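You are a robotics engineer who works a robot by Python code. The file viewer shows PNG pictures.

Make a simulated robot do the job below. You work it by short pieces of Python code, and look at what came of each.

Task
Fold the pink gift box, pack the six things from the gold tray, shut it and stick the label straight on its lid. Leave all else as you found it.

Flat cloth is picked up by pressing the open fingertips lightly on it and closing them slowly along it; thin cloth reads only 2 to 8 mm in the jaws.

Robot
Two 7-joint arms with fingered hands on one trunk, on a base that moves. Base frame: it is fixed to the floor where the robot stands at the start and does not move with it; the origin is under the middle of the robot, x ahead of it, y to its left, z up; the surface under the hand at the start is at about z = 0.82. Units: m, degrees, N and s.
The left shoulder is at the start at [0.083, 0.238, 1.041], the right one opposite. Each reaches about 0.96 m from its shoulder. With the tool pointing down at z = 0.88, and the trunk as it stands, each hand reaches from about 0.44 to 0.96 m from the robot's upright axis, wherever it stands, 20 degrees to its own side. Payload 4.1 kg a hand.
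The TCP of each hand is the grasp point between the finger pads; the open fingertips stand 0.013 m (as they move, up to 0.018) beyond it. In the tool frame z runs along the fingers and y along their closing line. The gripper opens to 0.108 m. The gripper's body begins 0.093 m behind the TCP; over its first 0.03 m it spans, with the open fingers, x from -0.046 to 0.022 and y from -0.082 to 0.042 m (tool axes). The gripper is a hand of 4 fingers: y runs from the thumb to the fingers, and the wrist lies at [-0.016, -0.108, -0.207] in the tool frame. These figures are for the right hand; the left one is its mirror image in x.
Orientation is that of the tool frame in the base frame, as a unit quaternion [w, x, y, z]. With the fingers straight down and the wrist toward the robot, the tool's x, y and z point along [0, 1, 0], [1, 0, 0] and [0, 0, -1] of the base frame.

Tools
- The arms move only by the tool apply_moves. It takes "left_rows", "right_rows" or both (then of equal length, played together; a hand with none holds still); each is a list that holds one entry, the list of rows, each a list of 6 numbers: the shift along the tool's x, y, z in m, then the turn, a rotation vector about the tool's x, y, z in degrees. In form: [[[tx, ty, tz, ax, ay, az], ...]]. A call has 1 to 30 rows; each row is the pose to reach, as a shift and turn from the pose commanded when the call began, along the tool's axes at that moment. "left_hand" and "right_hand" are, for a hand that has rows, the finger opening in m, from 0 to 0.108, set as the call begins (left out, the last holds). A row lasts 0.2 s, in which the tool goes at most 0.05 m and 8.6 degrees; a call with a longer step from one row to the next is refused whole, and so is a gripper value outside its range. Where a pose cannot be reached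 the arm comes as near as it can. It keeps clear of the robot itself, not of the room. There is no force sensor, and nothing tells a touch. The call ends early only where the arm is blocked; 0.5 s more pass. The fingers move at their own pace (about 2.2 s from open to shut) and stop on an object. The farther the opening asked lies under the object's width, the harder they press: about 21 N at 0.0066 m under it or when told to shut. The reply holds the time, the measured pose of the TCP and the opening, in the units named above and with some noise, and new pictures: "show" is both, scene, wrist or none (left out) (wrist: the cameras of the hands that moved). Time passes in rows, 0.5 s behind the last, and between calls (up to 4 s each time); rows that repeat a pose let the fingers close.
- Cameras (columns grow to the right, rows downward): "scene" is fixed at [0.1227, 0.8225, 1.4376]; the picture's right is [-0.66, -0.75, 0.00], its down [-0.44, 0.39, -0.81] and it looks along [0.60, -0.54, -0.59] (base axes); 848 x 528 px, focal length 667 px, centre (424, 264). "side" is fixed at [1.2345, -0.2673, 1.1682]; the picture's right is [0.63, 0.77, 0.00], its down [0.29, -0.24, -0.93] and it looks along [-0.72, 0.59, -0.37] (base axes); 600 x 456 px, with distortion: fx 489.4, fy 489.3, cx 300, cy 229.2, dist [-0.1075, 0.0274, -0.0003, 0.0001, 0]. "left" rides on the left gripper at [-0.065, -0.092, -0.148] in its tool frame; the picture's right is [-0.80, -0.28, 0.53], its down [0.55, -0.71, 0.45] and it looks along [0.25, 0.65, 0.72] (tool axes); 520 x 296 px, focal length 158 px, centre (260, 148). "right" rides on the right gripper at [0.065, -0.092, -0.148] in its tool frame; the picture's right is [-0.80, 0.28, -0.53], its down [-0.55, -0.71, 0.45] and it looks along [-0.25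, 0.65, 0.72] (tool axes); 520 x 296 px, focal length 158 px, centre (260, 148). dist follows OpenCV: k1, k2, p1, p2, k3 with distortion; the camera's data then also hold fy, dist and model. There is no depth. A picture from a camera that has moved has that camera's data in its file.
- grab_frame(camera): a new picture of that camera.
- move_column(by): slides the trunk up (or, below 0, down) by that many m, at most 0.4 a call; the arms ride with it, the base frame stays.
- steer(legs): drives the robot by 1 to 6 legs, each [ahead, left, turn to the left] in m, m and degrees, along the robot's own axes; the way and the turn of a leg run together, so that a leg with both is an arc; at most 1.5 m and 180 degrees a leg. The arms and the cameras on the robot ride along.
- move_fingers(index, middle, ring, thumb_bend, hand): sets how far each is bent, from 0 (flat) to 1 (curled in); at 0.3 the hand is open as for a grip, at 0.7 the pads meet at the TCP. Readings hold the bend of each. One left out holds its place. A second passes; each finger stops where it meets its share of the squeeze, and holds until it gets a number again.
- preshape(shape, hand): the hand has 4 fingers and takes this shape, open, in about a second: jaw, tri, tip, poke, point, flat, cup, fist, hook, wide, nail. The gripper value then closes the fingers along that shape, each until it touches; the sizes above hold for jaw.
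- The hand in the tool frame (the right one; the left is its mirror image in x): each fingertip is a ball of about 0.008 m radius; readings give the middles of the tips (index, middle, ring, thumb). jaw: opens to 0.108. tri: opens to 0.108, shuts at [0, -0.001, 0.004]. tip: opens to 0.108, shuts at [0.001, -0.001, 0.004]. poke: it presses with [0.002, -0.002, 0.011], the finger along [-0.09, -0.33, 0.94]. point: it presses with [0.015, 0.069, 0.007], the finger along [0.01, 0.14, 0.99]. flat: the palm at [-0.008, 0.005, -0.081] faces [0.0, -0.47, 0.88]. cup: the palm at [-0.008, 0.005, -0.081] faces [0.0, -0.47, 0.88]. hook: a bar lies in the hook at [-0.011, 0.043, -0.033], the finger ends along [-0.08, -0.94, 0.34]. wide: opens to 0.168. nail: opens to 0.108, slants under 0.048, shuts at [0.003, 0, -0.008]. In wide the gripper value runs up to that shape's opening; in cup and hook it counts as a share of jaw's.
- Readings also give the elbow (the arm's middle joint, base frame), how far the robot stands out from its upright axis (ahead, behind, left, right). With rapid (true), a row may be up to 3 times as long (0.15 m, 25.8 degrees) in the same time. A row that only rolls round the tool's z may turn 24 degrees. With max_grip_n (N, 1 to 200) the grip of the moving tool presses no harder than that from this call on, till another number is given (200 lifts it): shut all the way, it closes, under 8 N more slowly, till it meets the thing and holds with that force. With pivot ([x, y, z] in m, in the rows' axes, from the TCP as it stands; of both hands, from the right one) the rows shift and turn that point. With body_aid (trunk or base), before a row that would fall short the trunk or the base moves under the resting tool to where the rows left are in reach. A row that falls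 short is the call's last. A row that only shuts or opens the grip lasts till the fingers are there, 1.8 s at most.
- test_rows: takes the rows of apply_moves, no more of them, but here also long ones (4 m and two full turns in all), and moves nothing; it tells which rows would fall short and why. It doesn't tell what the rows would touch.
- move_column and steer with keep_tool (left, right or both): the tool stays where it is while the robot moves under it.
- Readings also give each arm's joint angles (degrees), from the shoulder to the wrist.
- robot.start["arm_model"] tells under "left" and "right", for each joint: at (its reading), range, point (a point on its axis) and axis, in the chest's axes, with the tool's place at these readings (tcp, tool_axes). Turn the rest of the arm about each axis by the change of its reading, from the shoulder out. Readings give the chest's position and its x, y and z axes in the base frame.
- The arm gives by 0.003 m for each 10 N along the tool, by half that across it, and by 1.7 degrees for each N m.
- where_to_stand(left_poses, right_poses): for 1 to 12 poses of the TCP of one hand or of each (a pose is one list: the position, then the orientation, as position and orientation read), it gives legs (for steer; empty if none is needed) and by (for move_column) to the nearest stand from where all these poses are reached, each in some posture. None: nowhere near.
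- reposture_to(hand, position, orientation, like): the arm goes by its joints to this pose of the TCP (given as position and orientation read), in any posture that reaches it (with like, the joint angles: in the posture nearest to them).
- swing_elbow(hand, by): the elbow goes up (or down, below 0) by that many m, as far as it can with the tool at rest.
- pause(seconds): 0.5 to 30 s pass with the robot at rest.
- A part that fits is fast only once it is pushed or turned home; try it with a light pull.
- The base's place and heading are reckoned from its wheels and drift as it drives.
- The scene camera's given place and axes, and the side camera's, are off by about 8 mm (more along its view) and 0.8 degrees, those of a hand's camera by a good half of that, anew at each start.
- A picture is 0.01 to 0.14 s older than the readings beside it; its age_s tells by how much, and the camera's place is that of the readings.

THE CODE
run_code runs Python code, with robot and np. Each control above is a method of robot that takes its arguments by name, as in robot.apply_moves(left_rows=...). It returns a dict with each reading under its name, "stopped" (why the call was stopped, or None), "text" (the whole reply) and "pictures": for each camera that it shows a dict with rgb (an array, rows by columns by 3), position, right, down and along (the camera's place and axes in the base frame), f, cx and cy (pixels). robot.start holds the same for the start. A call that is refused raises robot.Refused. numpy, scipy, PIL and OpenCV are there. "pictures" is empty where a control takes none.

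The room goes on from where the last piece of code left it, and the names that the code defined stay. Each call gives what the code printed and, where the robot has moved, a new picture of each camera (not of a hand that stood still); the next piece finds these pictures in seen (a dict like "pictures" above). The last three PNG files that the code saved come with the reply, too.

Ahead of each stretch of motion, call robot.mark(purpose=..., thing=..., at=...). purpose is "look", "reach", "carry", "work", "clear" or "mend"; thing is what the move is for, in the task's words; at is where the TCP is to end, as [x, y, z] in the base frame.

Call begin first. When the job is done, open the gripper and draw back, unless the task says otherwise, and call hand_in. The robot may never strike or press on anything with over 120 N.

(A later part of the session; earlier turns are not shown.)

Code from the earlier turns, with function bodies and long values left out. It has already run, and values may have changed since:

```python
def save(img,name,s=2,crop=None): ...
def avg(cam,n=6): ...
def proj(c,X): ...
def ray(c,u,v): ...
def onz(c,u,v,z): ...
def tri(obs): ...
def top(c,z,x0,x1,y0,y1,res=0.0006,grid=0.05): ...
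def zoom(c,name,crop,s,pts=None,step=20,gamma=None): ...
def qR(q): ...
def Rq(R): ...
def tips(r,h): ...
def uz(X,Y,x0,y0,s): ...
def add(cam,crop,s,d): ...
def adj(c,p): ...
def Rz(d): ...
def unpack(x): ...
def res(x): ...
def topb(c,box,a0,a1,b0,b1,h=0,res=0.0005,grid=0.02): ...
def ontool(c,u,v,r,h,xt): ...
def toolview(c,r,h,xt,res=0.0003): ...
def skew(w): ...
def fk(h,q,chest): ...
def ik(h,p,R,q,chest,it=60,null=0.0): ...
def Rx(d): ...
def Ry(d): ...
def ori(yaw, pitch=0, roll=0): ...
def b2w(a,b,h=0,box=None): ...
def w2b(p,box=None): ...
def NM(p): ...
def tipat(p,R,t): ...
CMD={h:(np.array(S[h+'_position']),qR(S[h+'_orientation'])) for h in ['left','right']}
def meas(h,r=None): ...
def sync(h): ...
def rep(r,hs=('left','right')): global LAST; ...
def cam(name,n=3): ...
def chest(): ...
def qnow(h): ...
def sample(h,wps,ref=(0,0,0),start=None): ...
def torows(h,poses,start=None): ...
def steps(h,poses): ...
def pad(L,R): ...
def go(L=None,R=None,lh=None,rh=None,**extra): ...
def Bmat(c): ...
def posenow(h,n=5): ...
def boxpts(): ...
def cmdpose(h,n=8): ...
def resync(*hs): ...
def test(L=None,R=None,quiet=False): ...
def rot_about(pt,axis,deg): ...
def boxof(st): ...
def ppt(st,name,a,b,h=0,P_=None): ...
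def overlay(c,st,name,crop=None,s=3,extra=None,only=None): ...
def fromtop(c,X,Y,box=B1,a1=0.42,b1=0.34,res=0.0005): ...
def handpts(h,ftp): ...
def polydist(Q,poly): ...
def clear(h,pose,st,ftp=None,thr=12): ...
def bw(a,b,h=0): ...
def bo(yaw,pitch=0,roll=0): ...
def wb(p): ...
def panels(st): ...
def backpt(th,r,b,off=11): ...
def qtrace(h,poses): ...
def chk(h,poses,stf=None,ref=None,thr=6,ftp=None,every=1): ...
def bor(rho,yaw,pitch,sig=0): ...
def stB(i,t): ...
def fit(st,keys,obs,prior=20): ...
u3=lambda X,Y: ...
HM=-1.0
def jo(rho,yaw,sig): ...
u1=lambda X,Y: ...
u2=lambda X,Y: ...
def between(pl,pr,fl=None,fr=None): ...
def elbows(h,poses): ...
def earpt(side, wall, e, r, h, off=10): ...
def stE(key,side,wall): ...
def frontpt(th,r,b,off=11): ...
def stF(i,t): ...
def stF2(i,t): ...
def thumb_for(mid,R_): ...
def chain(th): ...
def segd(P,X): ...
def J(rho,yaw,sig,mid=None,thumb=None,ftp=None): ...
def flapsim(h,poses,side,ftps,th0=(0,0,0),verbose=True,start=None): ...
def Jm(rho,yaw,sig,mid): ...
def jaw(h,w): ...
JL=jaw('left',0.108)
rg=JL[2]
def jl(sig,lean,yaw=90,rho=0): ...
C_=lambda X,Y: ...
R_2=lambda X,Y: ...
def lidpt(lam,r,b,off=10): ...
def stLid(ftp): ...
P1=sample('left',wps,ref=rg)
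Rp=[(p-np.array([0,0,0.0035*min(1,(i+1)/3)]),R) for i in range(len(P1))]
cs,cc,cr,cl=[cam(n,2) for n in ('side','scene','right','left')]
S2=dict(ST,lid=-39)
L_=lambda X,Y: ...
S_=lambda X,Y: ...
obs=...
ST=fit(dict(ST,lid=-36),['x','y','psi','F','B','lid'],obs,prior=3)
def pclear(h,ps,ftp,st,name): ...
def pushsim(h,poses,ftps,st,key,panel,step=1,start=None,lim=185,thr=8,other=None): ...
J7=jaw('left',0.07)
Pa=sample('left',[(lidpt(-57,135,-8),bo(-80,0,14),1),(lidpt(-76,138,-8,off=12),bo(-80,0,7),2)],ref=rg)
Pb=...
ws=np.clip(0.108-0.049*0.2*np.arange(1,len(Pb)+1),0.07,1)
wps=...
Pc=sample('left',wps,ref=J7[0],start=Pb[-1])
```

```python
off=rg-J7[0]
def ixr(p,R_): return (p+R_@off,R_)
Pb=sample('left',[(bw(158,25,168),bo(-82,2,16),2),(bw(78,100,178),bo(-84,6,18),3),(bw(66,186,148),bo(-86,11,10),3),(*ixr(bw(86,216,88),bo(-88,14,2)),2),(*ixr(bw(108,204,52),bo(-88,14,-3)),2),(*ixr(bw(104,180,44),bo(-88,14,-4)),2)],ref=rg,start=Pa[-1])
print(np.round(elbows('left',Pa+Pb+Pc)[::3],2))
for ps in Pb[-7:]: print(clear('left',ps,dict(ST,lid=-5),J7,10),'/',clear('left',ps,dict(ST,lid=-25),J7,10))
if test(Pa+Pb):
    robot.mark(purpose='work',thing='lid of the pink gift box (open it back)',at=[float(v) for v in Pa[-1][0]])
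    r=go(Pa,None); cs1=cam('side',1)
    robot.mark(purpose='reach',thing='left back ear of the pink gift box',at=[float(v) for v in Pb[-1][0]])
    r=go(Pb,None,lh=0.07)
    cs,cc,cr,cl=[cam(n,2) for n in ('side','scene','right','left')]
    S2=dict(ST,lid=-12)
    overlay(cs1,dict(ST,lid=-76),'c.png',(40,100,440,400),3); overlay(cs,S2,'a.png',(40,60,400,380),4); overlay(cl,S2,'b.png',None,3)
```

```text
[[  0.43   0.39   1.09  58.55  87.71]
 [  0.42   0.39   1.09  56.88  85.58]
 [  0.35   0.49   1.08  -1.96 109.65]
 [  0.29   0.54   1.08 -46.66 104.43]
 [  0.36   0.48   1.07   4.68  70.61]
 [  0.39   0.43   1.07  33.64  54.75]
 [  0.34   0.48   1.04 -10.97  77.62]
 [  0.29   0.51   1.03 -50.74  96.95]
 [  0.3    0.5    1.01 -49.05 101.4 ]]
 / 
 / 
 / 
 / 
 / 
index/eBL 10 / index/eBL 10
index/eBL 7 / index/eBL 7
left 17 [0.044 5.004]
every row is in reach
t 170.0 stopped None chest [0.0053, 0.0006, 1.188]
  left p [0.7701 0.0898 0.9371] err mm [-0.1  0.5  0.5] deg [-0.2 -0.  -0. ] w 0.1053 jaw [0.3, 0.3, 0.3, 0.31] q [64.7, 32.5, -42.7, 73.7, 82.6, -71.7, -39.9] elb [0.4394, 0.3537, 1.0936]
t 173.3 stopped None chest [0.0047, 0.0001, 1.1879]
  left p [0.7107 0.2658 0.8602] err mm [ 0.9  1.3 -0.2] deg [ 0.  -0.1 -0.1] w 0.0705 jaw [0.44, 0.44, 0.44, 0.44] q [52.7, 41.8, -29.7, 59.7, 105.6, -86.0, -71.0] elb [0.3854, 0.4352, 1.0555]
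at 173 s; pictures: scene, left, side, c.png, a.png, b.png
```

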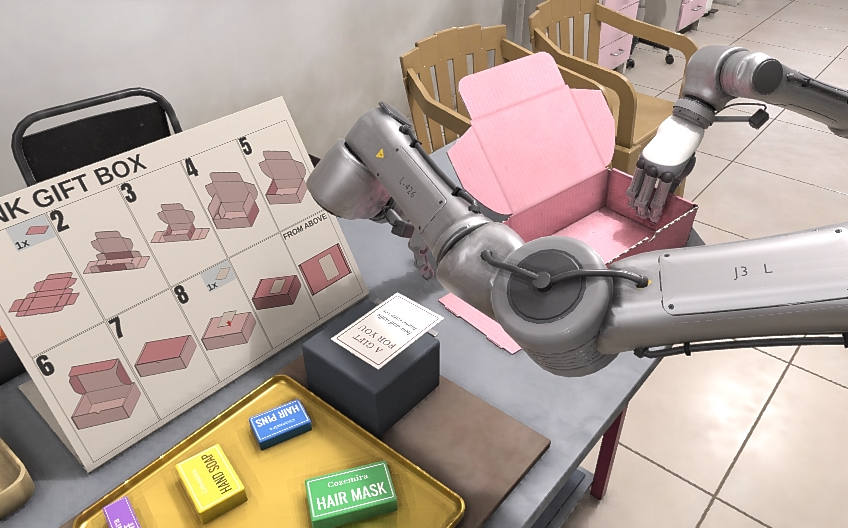

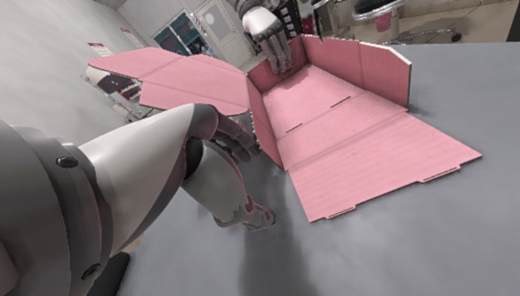

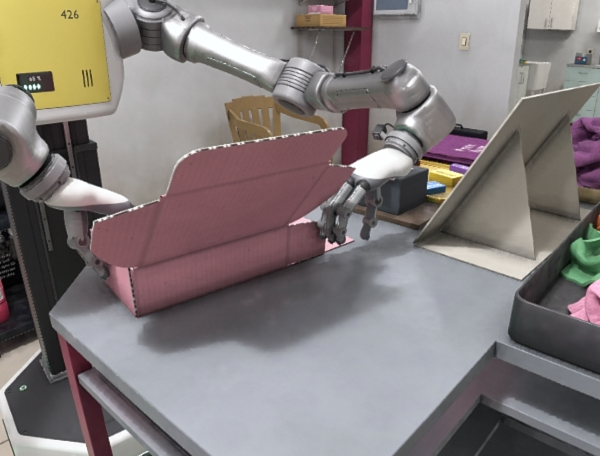

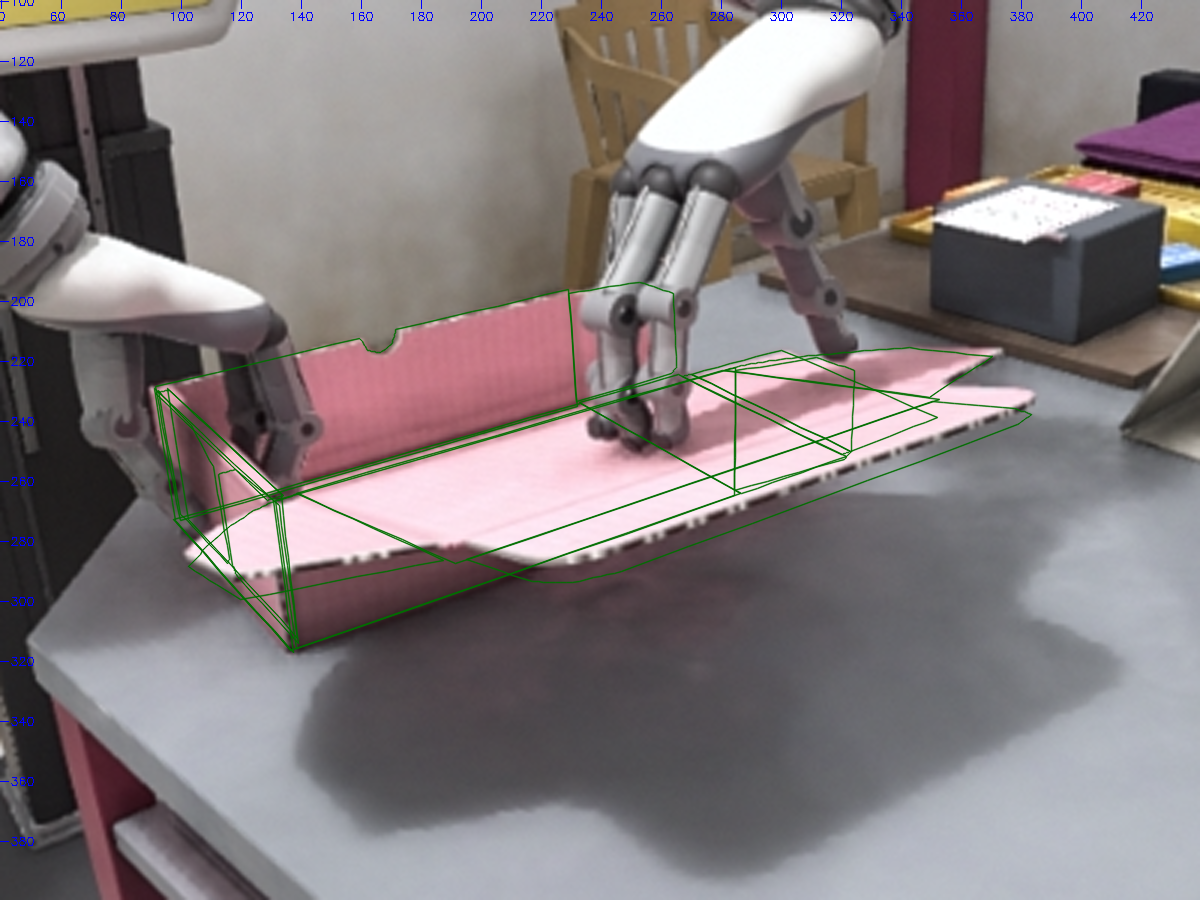

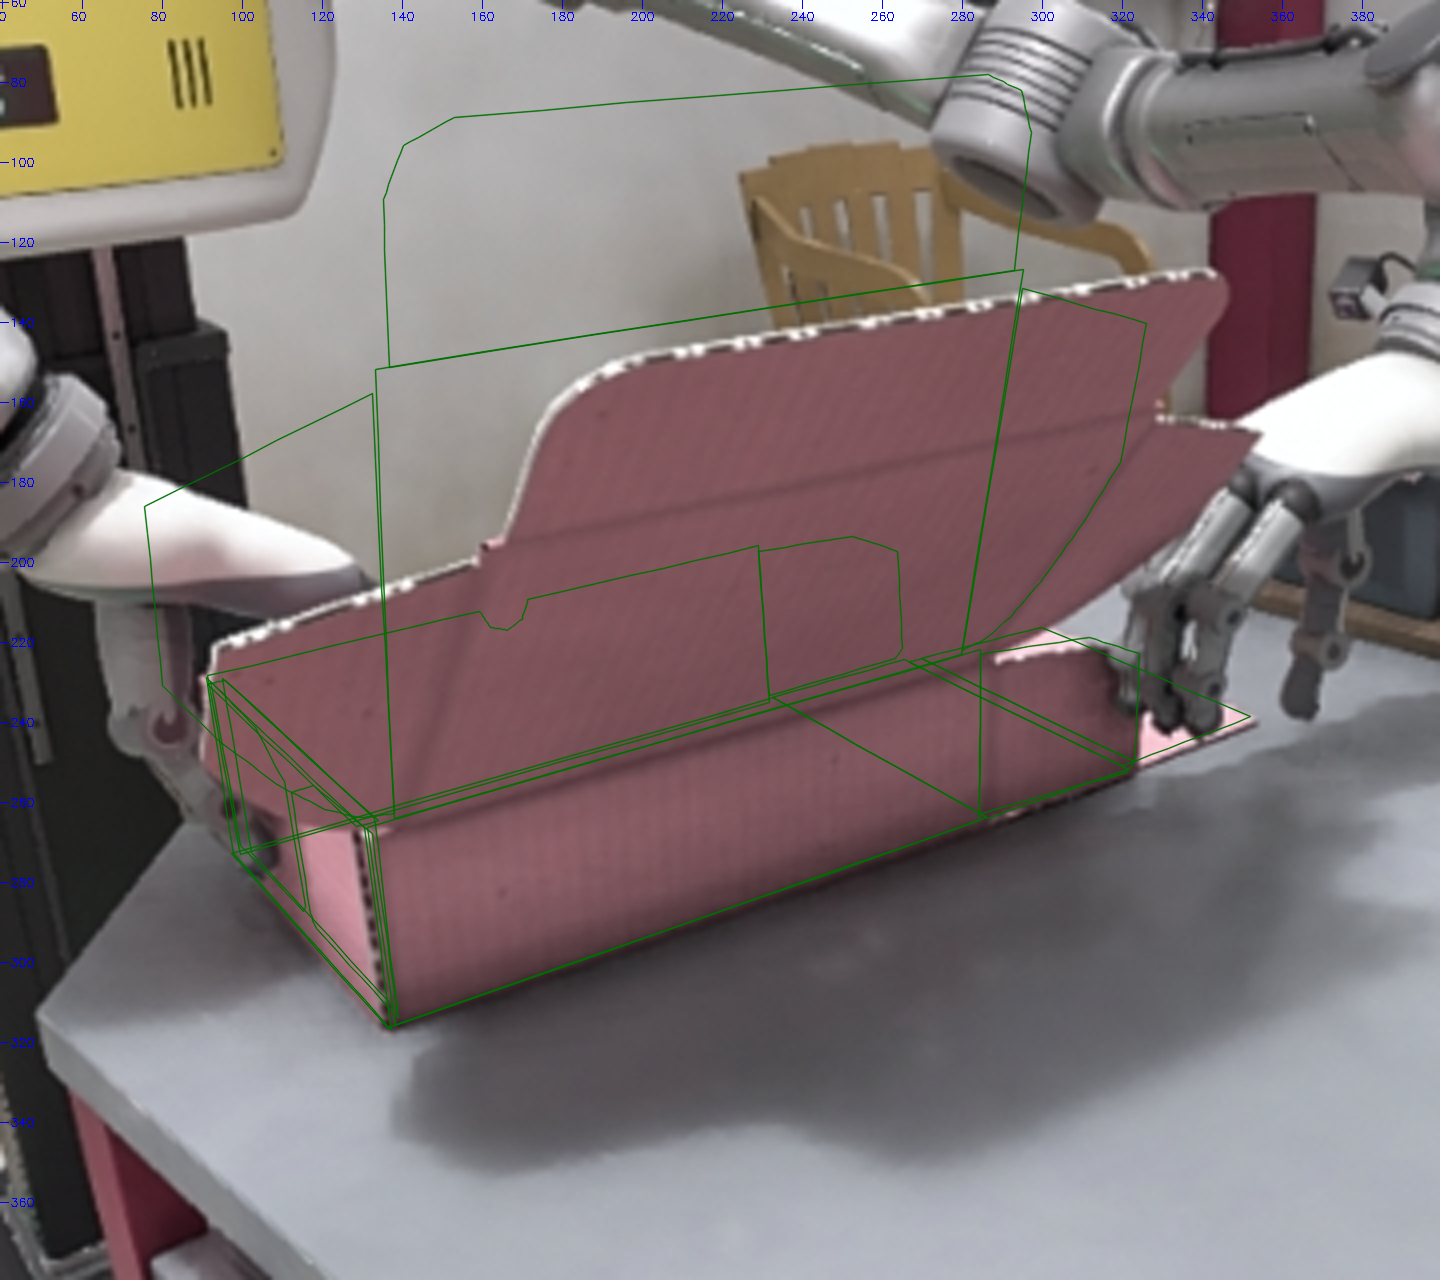

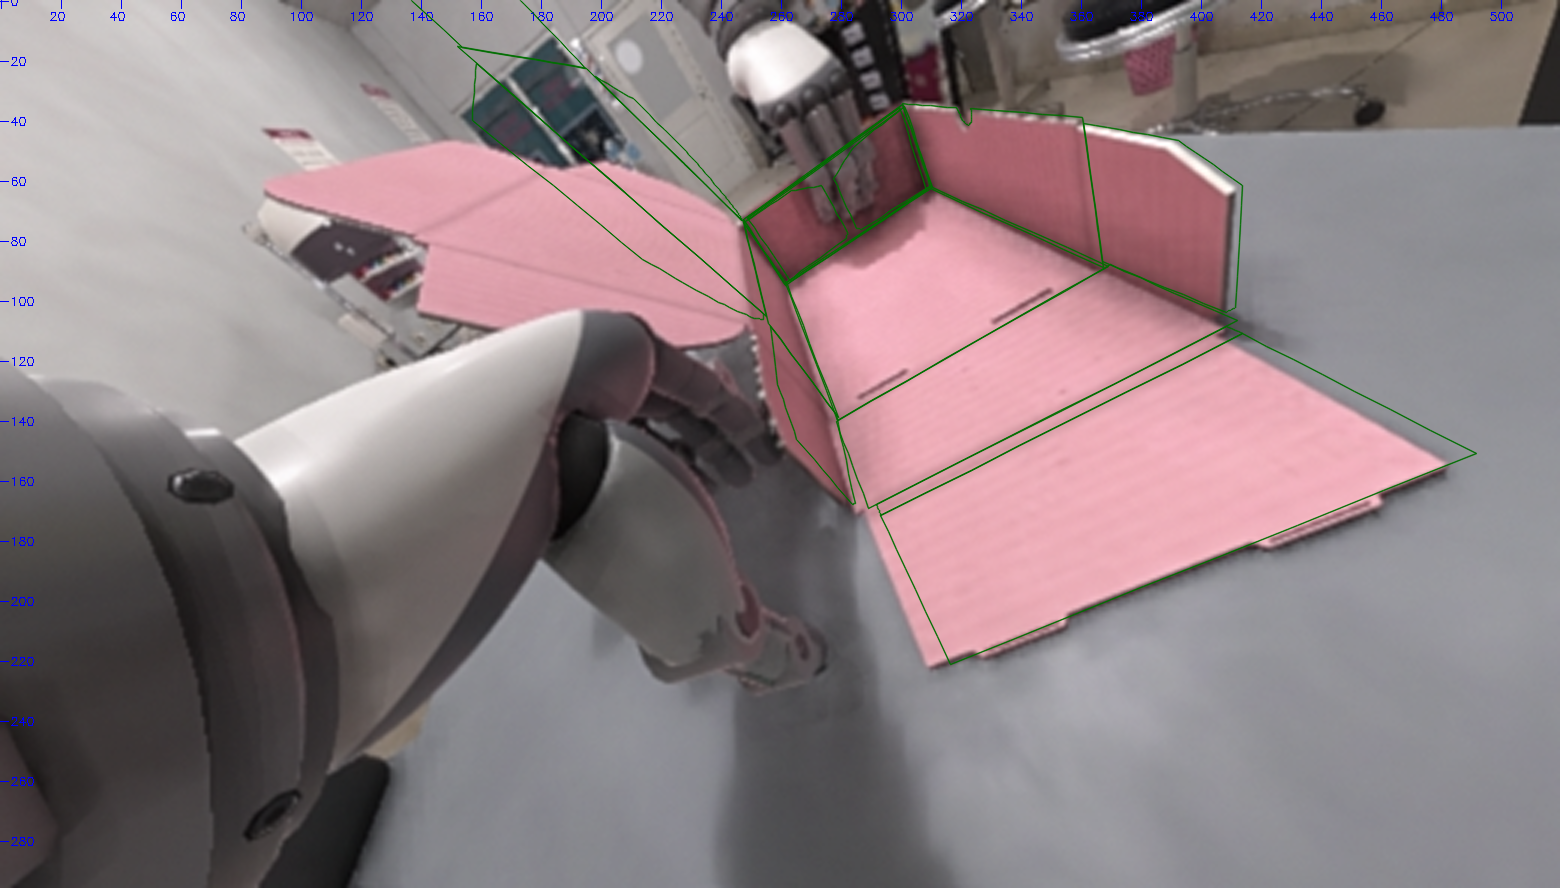

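```python
S_=lambda X,Y: uz(X,Y,40,60,4)
obs=[(cl,'base',58.4,116.7,L_(859,397)),(cl,'base',25.3,116.7,L_(906,371)),(cl,'base',-25.9,116.7,L_(993,322)),(cl,'base',-58.4,116.7,L_(1051,290)),(cl,'iL',73,274,L_(930,665)),(cl,'iL',-73,274,L_(1446,466)),(cl,'eFL',-134,195,L_(1228,196)),(cl,'F',-142,0,L_(965,126),-1.5),(cl,'dL',276.7,175.6,L_(419,312)),(cl,'eBL',84,194,L_(855,512)),
(cs,'iL',73,274,S_(1258,720)),(cs,'B',152,-120,S_(362,828),-3),(cs,'dL',276.7,175.6,S_(1262,432),-3),(cs,'dR',276.7,-175.6,S_(216,646),-3),(cs,'B',152,120,S_(993,660),-3)]
ST=fit(dict(ST,lid=-42),['x','y','psi','F','B','lid','eBL','eFL','dL','dR'],obs,prior=3)
wps=[(bw(60,180,44),bo(-88,14,0),2),(bw(18,160,44),bo(-88,14,3),2),(bw(4,128,44),bo(-88,15,5),2),(bw(5,97,42),bo(-88,16,6),2),(bw(19,78,40),bo(-88,16,6),2)]
Pc=sample('left',wps,ref=J7[0])
s=pushsim('left',Pc,J7,ST,'eBL','eBL')
# back out and round to the front ear (ref index)
wps=[(bw(2,108,43),bo(-88,15,5),2),(bw(-20,170,46),bo(-87,14,3),2),(bw(-70,222,48),bo(-86,14,2),2),(bw(-128,218,46),bo(-85,14,2),2),(bw(-136,180,42),bo(-85,14,2),2)]
Pd=sample('left',wps,ref=J7[0],start=Pc[-1])
for i,ps in enumerate(Pd): print(i,np.round(wb(ps[0]+J7@ps[1].T))[[0,2,3]].astype(int).tolist(),clear('left',ps,dict(ST,eBL=80),J7,12))
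wps=[(bw(-98,178,42),bo(-86,14,1),2),(bw(-58,160,43),bo(-88,14,0),2),(bw(-42,128,43),bo(-89,15,-2),2),(bw(-43,97,42),bo(-90,16,-4),2),(bw(-56,78,40),bo(-90,16,-5),2)]
Pe=sample('left',wps,ref=J7[0],start=Pd[-1])
s=pushsim('left',Pe,J7,dict(ST,eBL=80),'eFL','eFL',start=Pd[-1],thr=12)
print(np.round(qtrace('left',Pc+Pd+Pe)[:,3])); test(Pc+Pd+Pe)
```

```text
{'x': 0.6012, 'y': 0.0422, 'psi': -1.0919, 'F': 88.3753, 'B': 86.38, 'lid': -40.1166, 'eBL': -1.809, 'eFL': -2.0718, 'dL': 5.3232, 'dR': 12.6579} res [-0.5  0.8  0.9 -0.1  0.3  0.3  0.5 -0.1 -0.4  0.9  0.3  0.3 -0.3 -0.5  0.3  0.4  1.6 -1.  -1.4 -2.6  0.2  0.5  2.   2.2  0.1  1.2 -0.3  0.1  0.
 -0.5]
0 eBL 13 [[80, 181, 44], [116, 184, 47], [88, 265, 24]] index/eBL 1 | [ 49  44 -29  67 106 -84 -70   0]
1 eBL 30 [[60, 180, 44], [96, 182, 48], [70, 264, 25]] index/eBL 0 | [ 45  47 -28  75 106 -81 -68   0]
2 eBL 49 [[37, 173, 44], [73, 175, 49], [47, 256, 25]] index/eBL 0 | [ 41  49 -28  84 105 -78 -65   0]
3 eBL 65 [[18, 160, 44], [54, 162, 50], [29, 244, 25]] index/eBL 0, middle/eBL 5 | [ 37  50 -27  91 104 -74 -62   0]
4 eBL 78 [[8, 145, 44], [44, 147, 51], [19, 228, 25]] index/eBL 0, middle/eBL 2 | [ 36  51 -27  95 103 -72 -60   0]
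5 eBL 93 [[4, 128, 44], [40, 130, 51], [16, 211, 25]] index/eBL 3, middle/eBL 1, ring/eBL 3 | [ 35  50 -28  98 102 -70 -59   0]
6 eBL 111 [[4, 112, 43], [40, 114, 51], [16, 195, 23]] middle/eBL 4, ring/eBL 0 | [ 35  49 -28  99 100 -69 -58   0]
7 eBL 129 [[5, 97, 42], [41, 99, 50], [17, 180, 21]] ring/eBL 1 | [ 35  48 -29  99  99 -67 -57   0]
8 eBL 142 [[10, 86, 41], [45, 89, 49], [22, 169, 20]] ring/eBL 0 | [ 36  47 -30  99  98 -67 -56   0]
9 eBL 157 [[19, 78, 40], [55, 80, 48], [31, 161, 19]] ring/eBL 0 | [ 38  45 -31  97  97 -67 -56   0]
0 [[11, 90, 41], [47, 92, 49], [23, 173, 21]] 
1 [[2, 108, 43], [38, 110, 50], [14, 191, 24]] ring/eBL 7
2 [[-8, 137, 45], [28, 140, 51], [3, 221, 26]] index/eBL 6, middle/eBL -6, ring/eBL 0
3 [[-20, 170, 46], [16, 173, 52], [-11, 254, 27]] 
4 [[-42, 203, 47], [-6, 206, 53], [-34, 287, 29]] 
5 [[-70, 222, 48], [-34, 226, 54], [-62, 306, 29]] 
6 [[-104, 221, 47], [-68, 224, 53], [-97, 305, 29]] 
7 [[-128, 218, 46], [-92, 222, 52], [-122, 302, 27]] 
8 [[-134, 205, 44], [-98, 209, 50], [-128, 289, 26]] ring/eFL 11
9 [[-136, 180, 42], [-100, 184, 48], [-130, 264, 23]] ring/eFL 7
0 eFL 10 [[-117, 180, 42], [-81, 184, 47], [-111, 264, 23]] ring/eFL 1 | [ 17  64 -20 118 106 -65 -54   0]
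1 eFL 27 [[-98, 178, 42], [-62, 182, 47], [-91, 262, 23]] ring/eFL 1 | [ 21  62 -22 114 106 -67 -55   0]
2 eFL 46 [[-76, 171, 43], [-40, 174, 47], [-67, 255, 23]] middle/eFL 9, ring/eFL 0 | [ 25  59 -24 109 106 -69 -55   0]
3 eFL 63 [[-58, 160, 43], [-22, 162, 47], [-48, 244, 24]] middle/eFL 5, ring/eFL 1 | [ 29  57 -25 106 106 -71 -56   0]
4 eFL 77 [[-47, 145, 43], [-11, 147, 47], [-37, 228, 23]] index/eFL 7, middle/eFL 1, ring/eFL 1 | [ 31  55 -27 103 106 -72 -55   0]
5 eFL 94 [[-42, 128, 43], [-5, 130, 46], [-31, 211, 22]] index/eFL 1, middle/eFL 0, ring/eFL 5, ring/eBL 4 | [ 33  53 -28 102 105 -72 -54   0]
6 eFL 117 [[-42, 111, 43], [-5, 113, 45], [-31, 194, 21]] index/eFL 0, middle/eFL 7 | [ 34  51 -29 102 105 -72 -52   0]
7 eFL 135 [[-43, 97, 42], [-6, 98, 44], [-32, 179, 19]] index/eFL 0, thumb/oL 11 | [ 35  50 -30 102 105 -72 -51   0]
8 eFL 148 [[-47, 86, 41], [-11, 87, 42], [-37, 169, 18]] index/eFL 0, thumb/oL 10 | [ 35  49 -31 103 104 -71 -50   0]
9 eFL 162 [[-56, 78, 40], [-19, 79, 41], [-45, 160, 17]] thumb/table 12, index/eFL 0, thumb/oL 8 | [ 34  49 -31 105 103 -70 -48   0]
[ 67.  75.  84.  91.  95.  98.  99.  99.  99.  97.  98.  99. 100. 100. 102. 105. 112. 116. 119. 121. 118. 114. 109. 106. 103. 102. 102. 102. 103.
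 105.]
left 30 [0.04  2.036]
every row is in reach
at 173 s; pictures: scene, side
```

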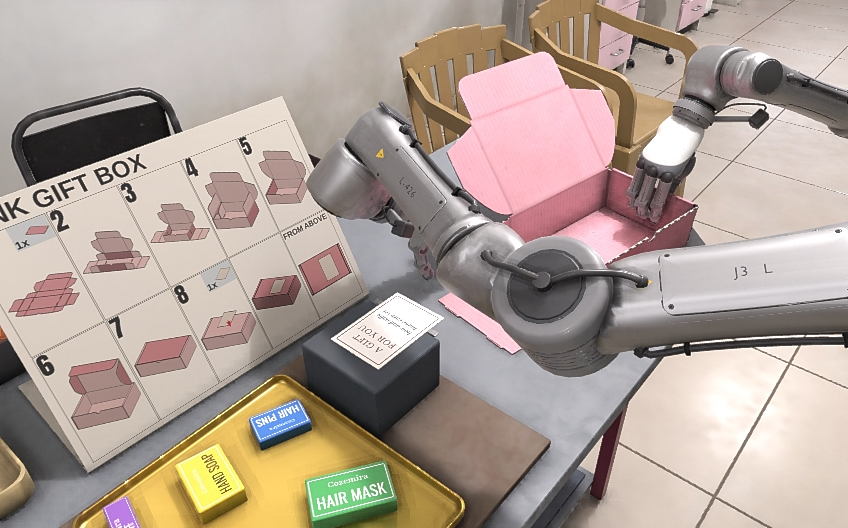

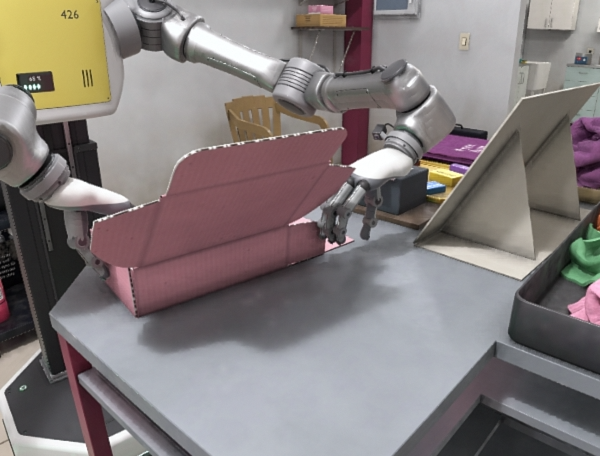

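```python
robot.mark(purpose='work',thing='left back ear of the pink gift box',at=[float(v) for v in Pc[-1][0]])
r=go(Pc[:6],None)
cs,cc,cr,cl=[cam(n,2) for n in ('side','scene','right','left')]
S2=dict(ST,eBL=93)
overlay(cr,S2,'c.png',(190,20,370,240),5); overlay(cs,S2,'a.png',(40,100,400,380),4); overlay(cl,S2,'b.png',None,3)
```

```text
t 175.0 stopped None chest [0.0044, 0.001, 1.1889]
  left p [0.6163 0.2164 0.8616] err mm [0.2 4.  0.6] deg [-0.4  0.   0.7] w 0.0681 jaw [0.44, 0.49, 0.44, 0.44] q [34.9, 50.7, -27.3, 98.5, 102.0, -69.5, -58.5] elb [0.2902, 0.5046, 1.009]
at 176 s; pictures: scene, left, side, c.png, a.png, b.png
```

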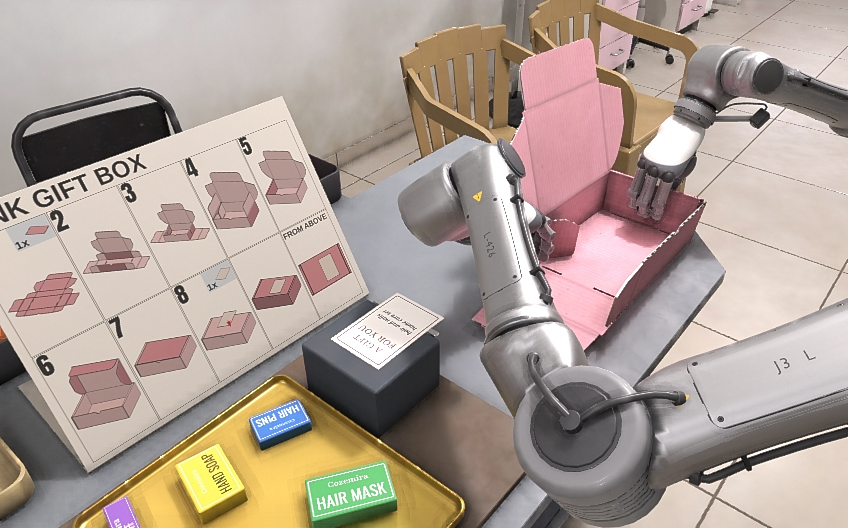

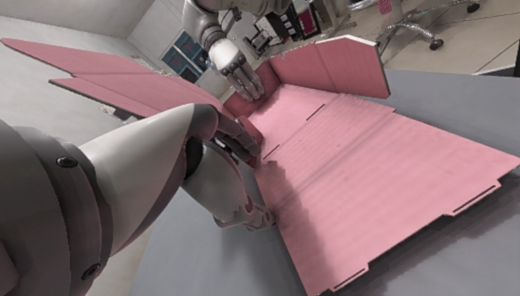

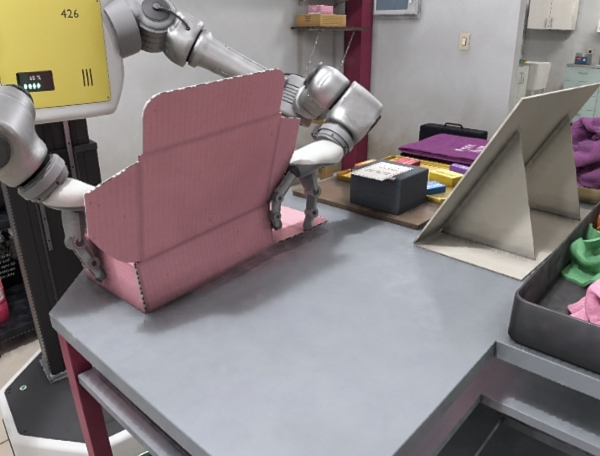

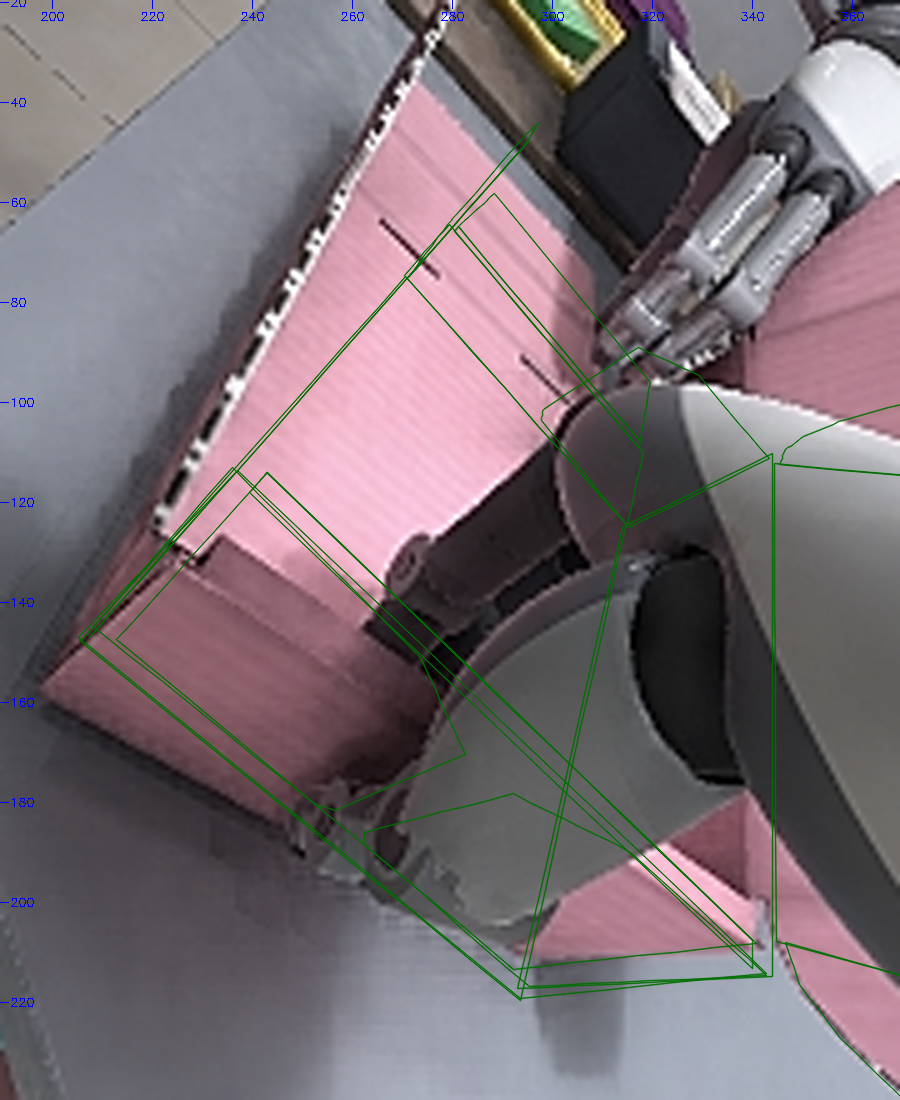

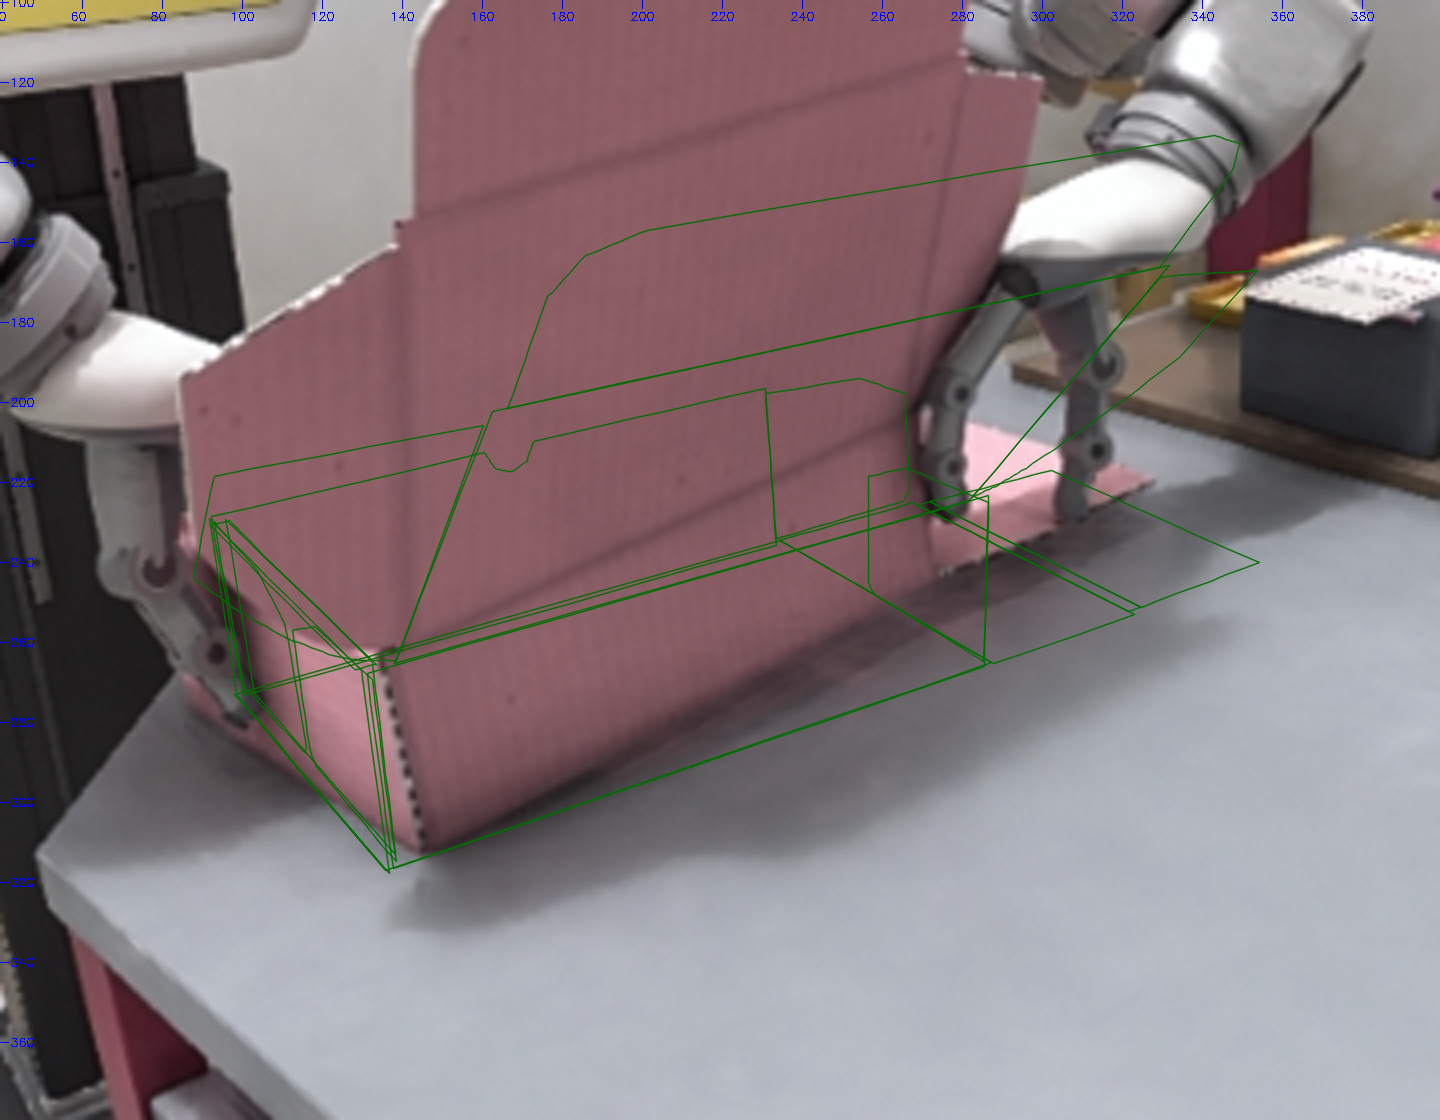

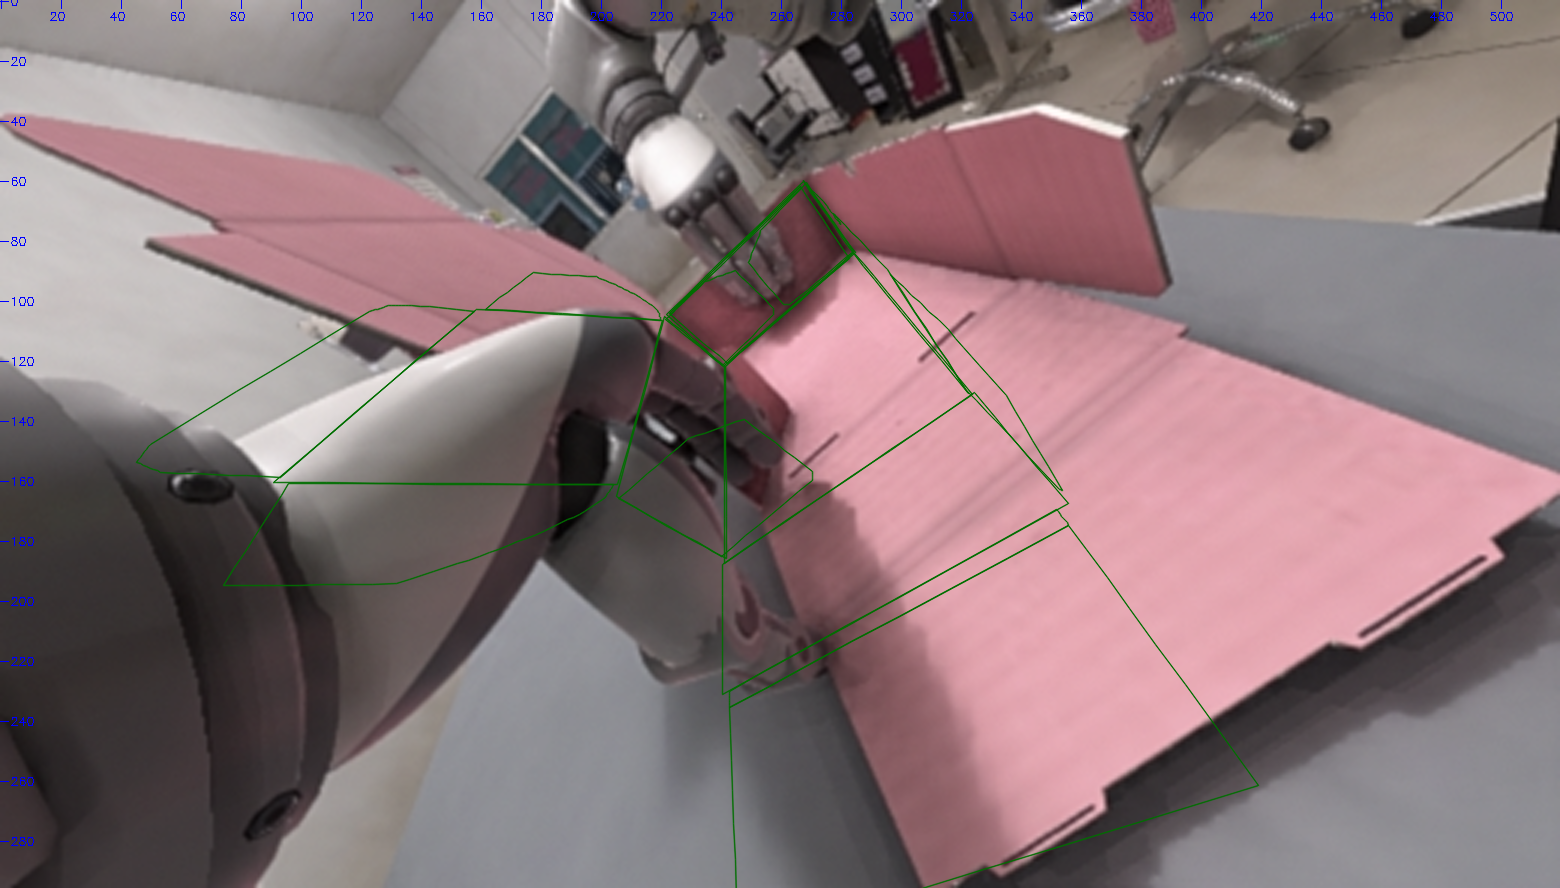

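```python
S_=lambda X,Y: uz(X,Y,40,100,4); R_3=lambda X,Y: uz(X,Y,190,20,5)
obs=[(cl,'base',58.4,116.7,L_(791,477)),(cl,'base',25.3,116.7,L_(838,434)),(cl,'base',-25.9,116.7,L_(920,360)),(cl,'base',-58.4,116.7,L_(973,313)),(cl,'oL',-80,196,L_(1187,328)),(cl,'eFL',-134,195,L_(1122,139)),(cl,'F',-142,0,L_(848,172),-1.5),(cl,'dL',276.7,175.6,L_(150,240)),(cl,'iL',-58,277,L_(1503,553)),(cl,'iL',-25,277,L_(1361,648)),(cl,'iL',25,277,L_(1104,806)),
(cs,'iL',73,274,S_(1157,480)),(cs,'B',152,-120,S_(388,655),-3),(cs,'oR',80,-123,S_(422,852),-3),(cs,'dL',276.7,175.6,S_(1041,78),-3),(cs,'dR',276.7,-175.6,S_(183,378),-3),(cs,'lid',306,-112,S_(400,224),-3),(cs,'lid',306,112,S_(965,58),-3),
(cr,'base',-58.4,116.7,R_3(380,220)),(cr,'base',-25.9,116.7,R_3(439,276)),(cr,'base',25.3,116.7,R_3(521,356)),(cr,'oR',-80,-123,R_3(40,690),-3),(cr,'oR',80,-123,R_3(512,952),-3),(cr,'oR',-80,-196,R_3(172,565),-3)]
S2=fit(dict(ST,psi=10,x=0.575,lid=-12,rx=4,z=8,eBL=95),['x','y','psi','z','rx','ry','F','B','lid','eFL','dL','dR','h1L','h1R'],obs,prior=5)
print(clear('left',meas('left'),S2,thr=8)); print(clear('right',meas('right'),S2,thr=8))
overlay(cs,S2,'a.png',(200,100,380,280),7); overlay(cl,S2,'b.png',None,3); overlay(cc,S2,'c.png',(460,100,740,370),4)
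```

```text
{'x': 0.5781, 'y': 0.0388, 'psi': 9.3706, 'z': 10.689, 'rx': 4.3645, 'ry': 0.1879, 'F': 88.3013, 'B': 91.4323, 'lid': -19.2202, 'eFL': -3.5834, 'dL': 12.0226, 'dR': 3.0849, 'h1L': -6.1387, 'h1R': 89.4701} res [-0.3  0.6  0.4  0.1  0.1  0.4  0.8 -0.5 -1.5 -0.5  0.1  0.1  1.1  1.2 -0.2 -0.5  4.5 -1.5 -6.7  3.7  3.7 -1.5 -0.4  0.  -1.1  0.5 -1.4  1.6  0.8
  0.5 -0.4  0.4 -0.1 -0.5  1.  -0.6  0.1 -0.5  0.  -0.2  0.4  0.2 -1.4  0.6  2.8  2.   0.4  0.2]
middle/B 6, ring/B 3, middle/dL 1, palm/dL -4, ring/dL -1, index/eBL 2, middle/eBL 2, ring/eBL 3, thumb/oL 6, thumb/sL 1, thumb/iL 0
index/eFR 3, middle/eFR 3, thumb/eFR -1, middle/eBR 6, ring/eBR 4, index/oR 6, middle/oR 6, ring/oR 7, thumb/oR -5, thumb/sR 4, index/iR -1, middle/iR -1, ring/iR 0, thumb/iR 2
at 176 s; pictures: a.png, b.png, c.png
```

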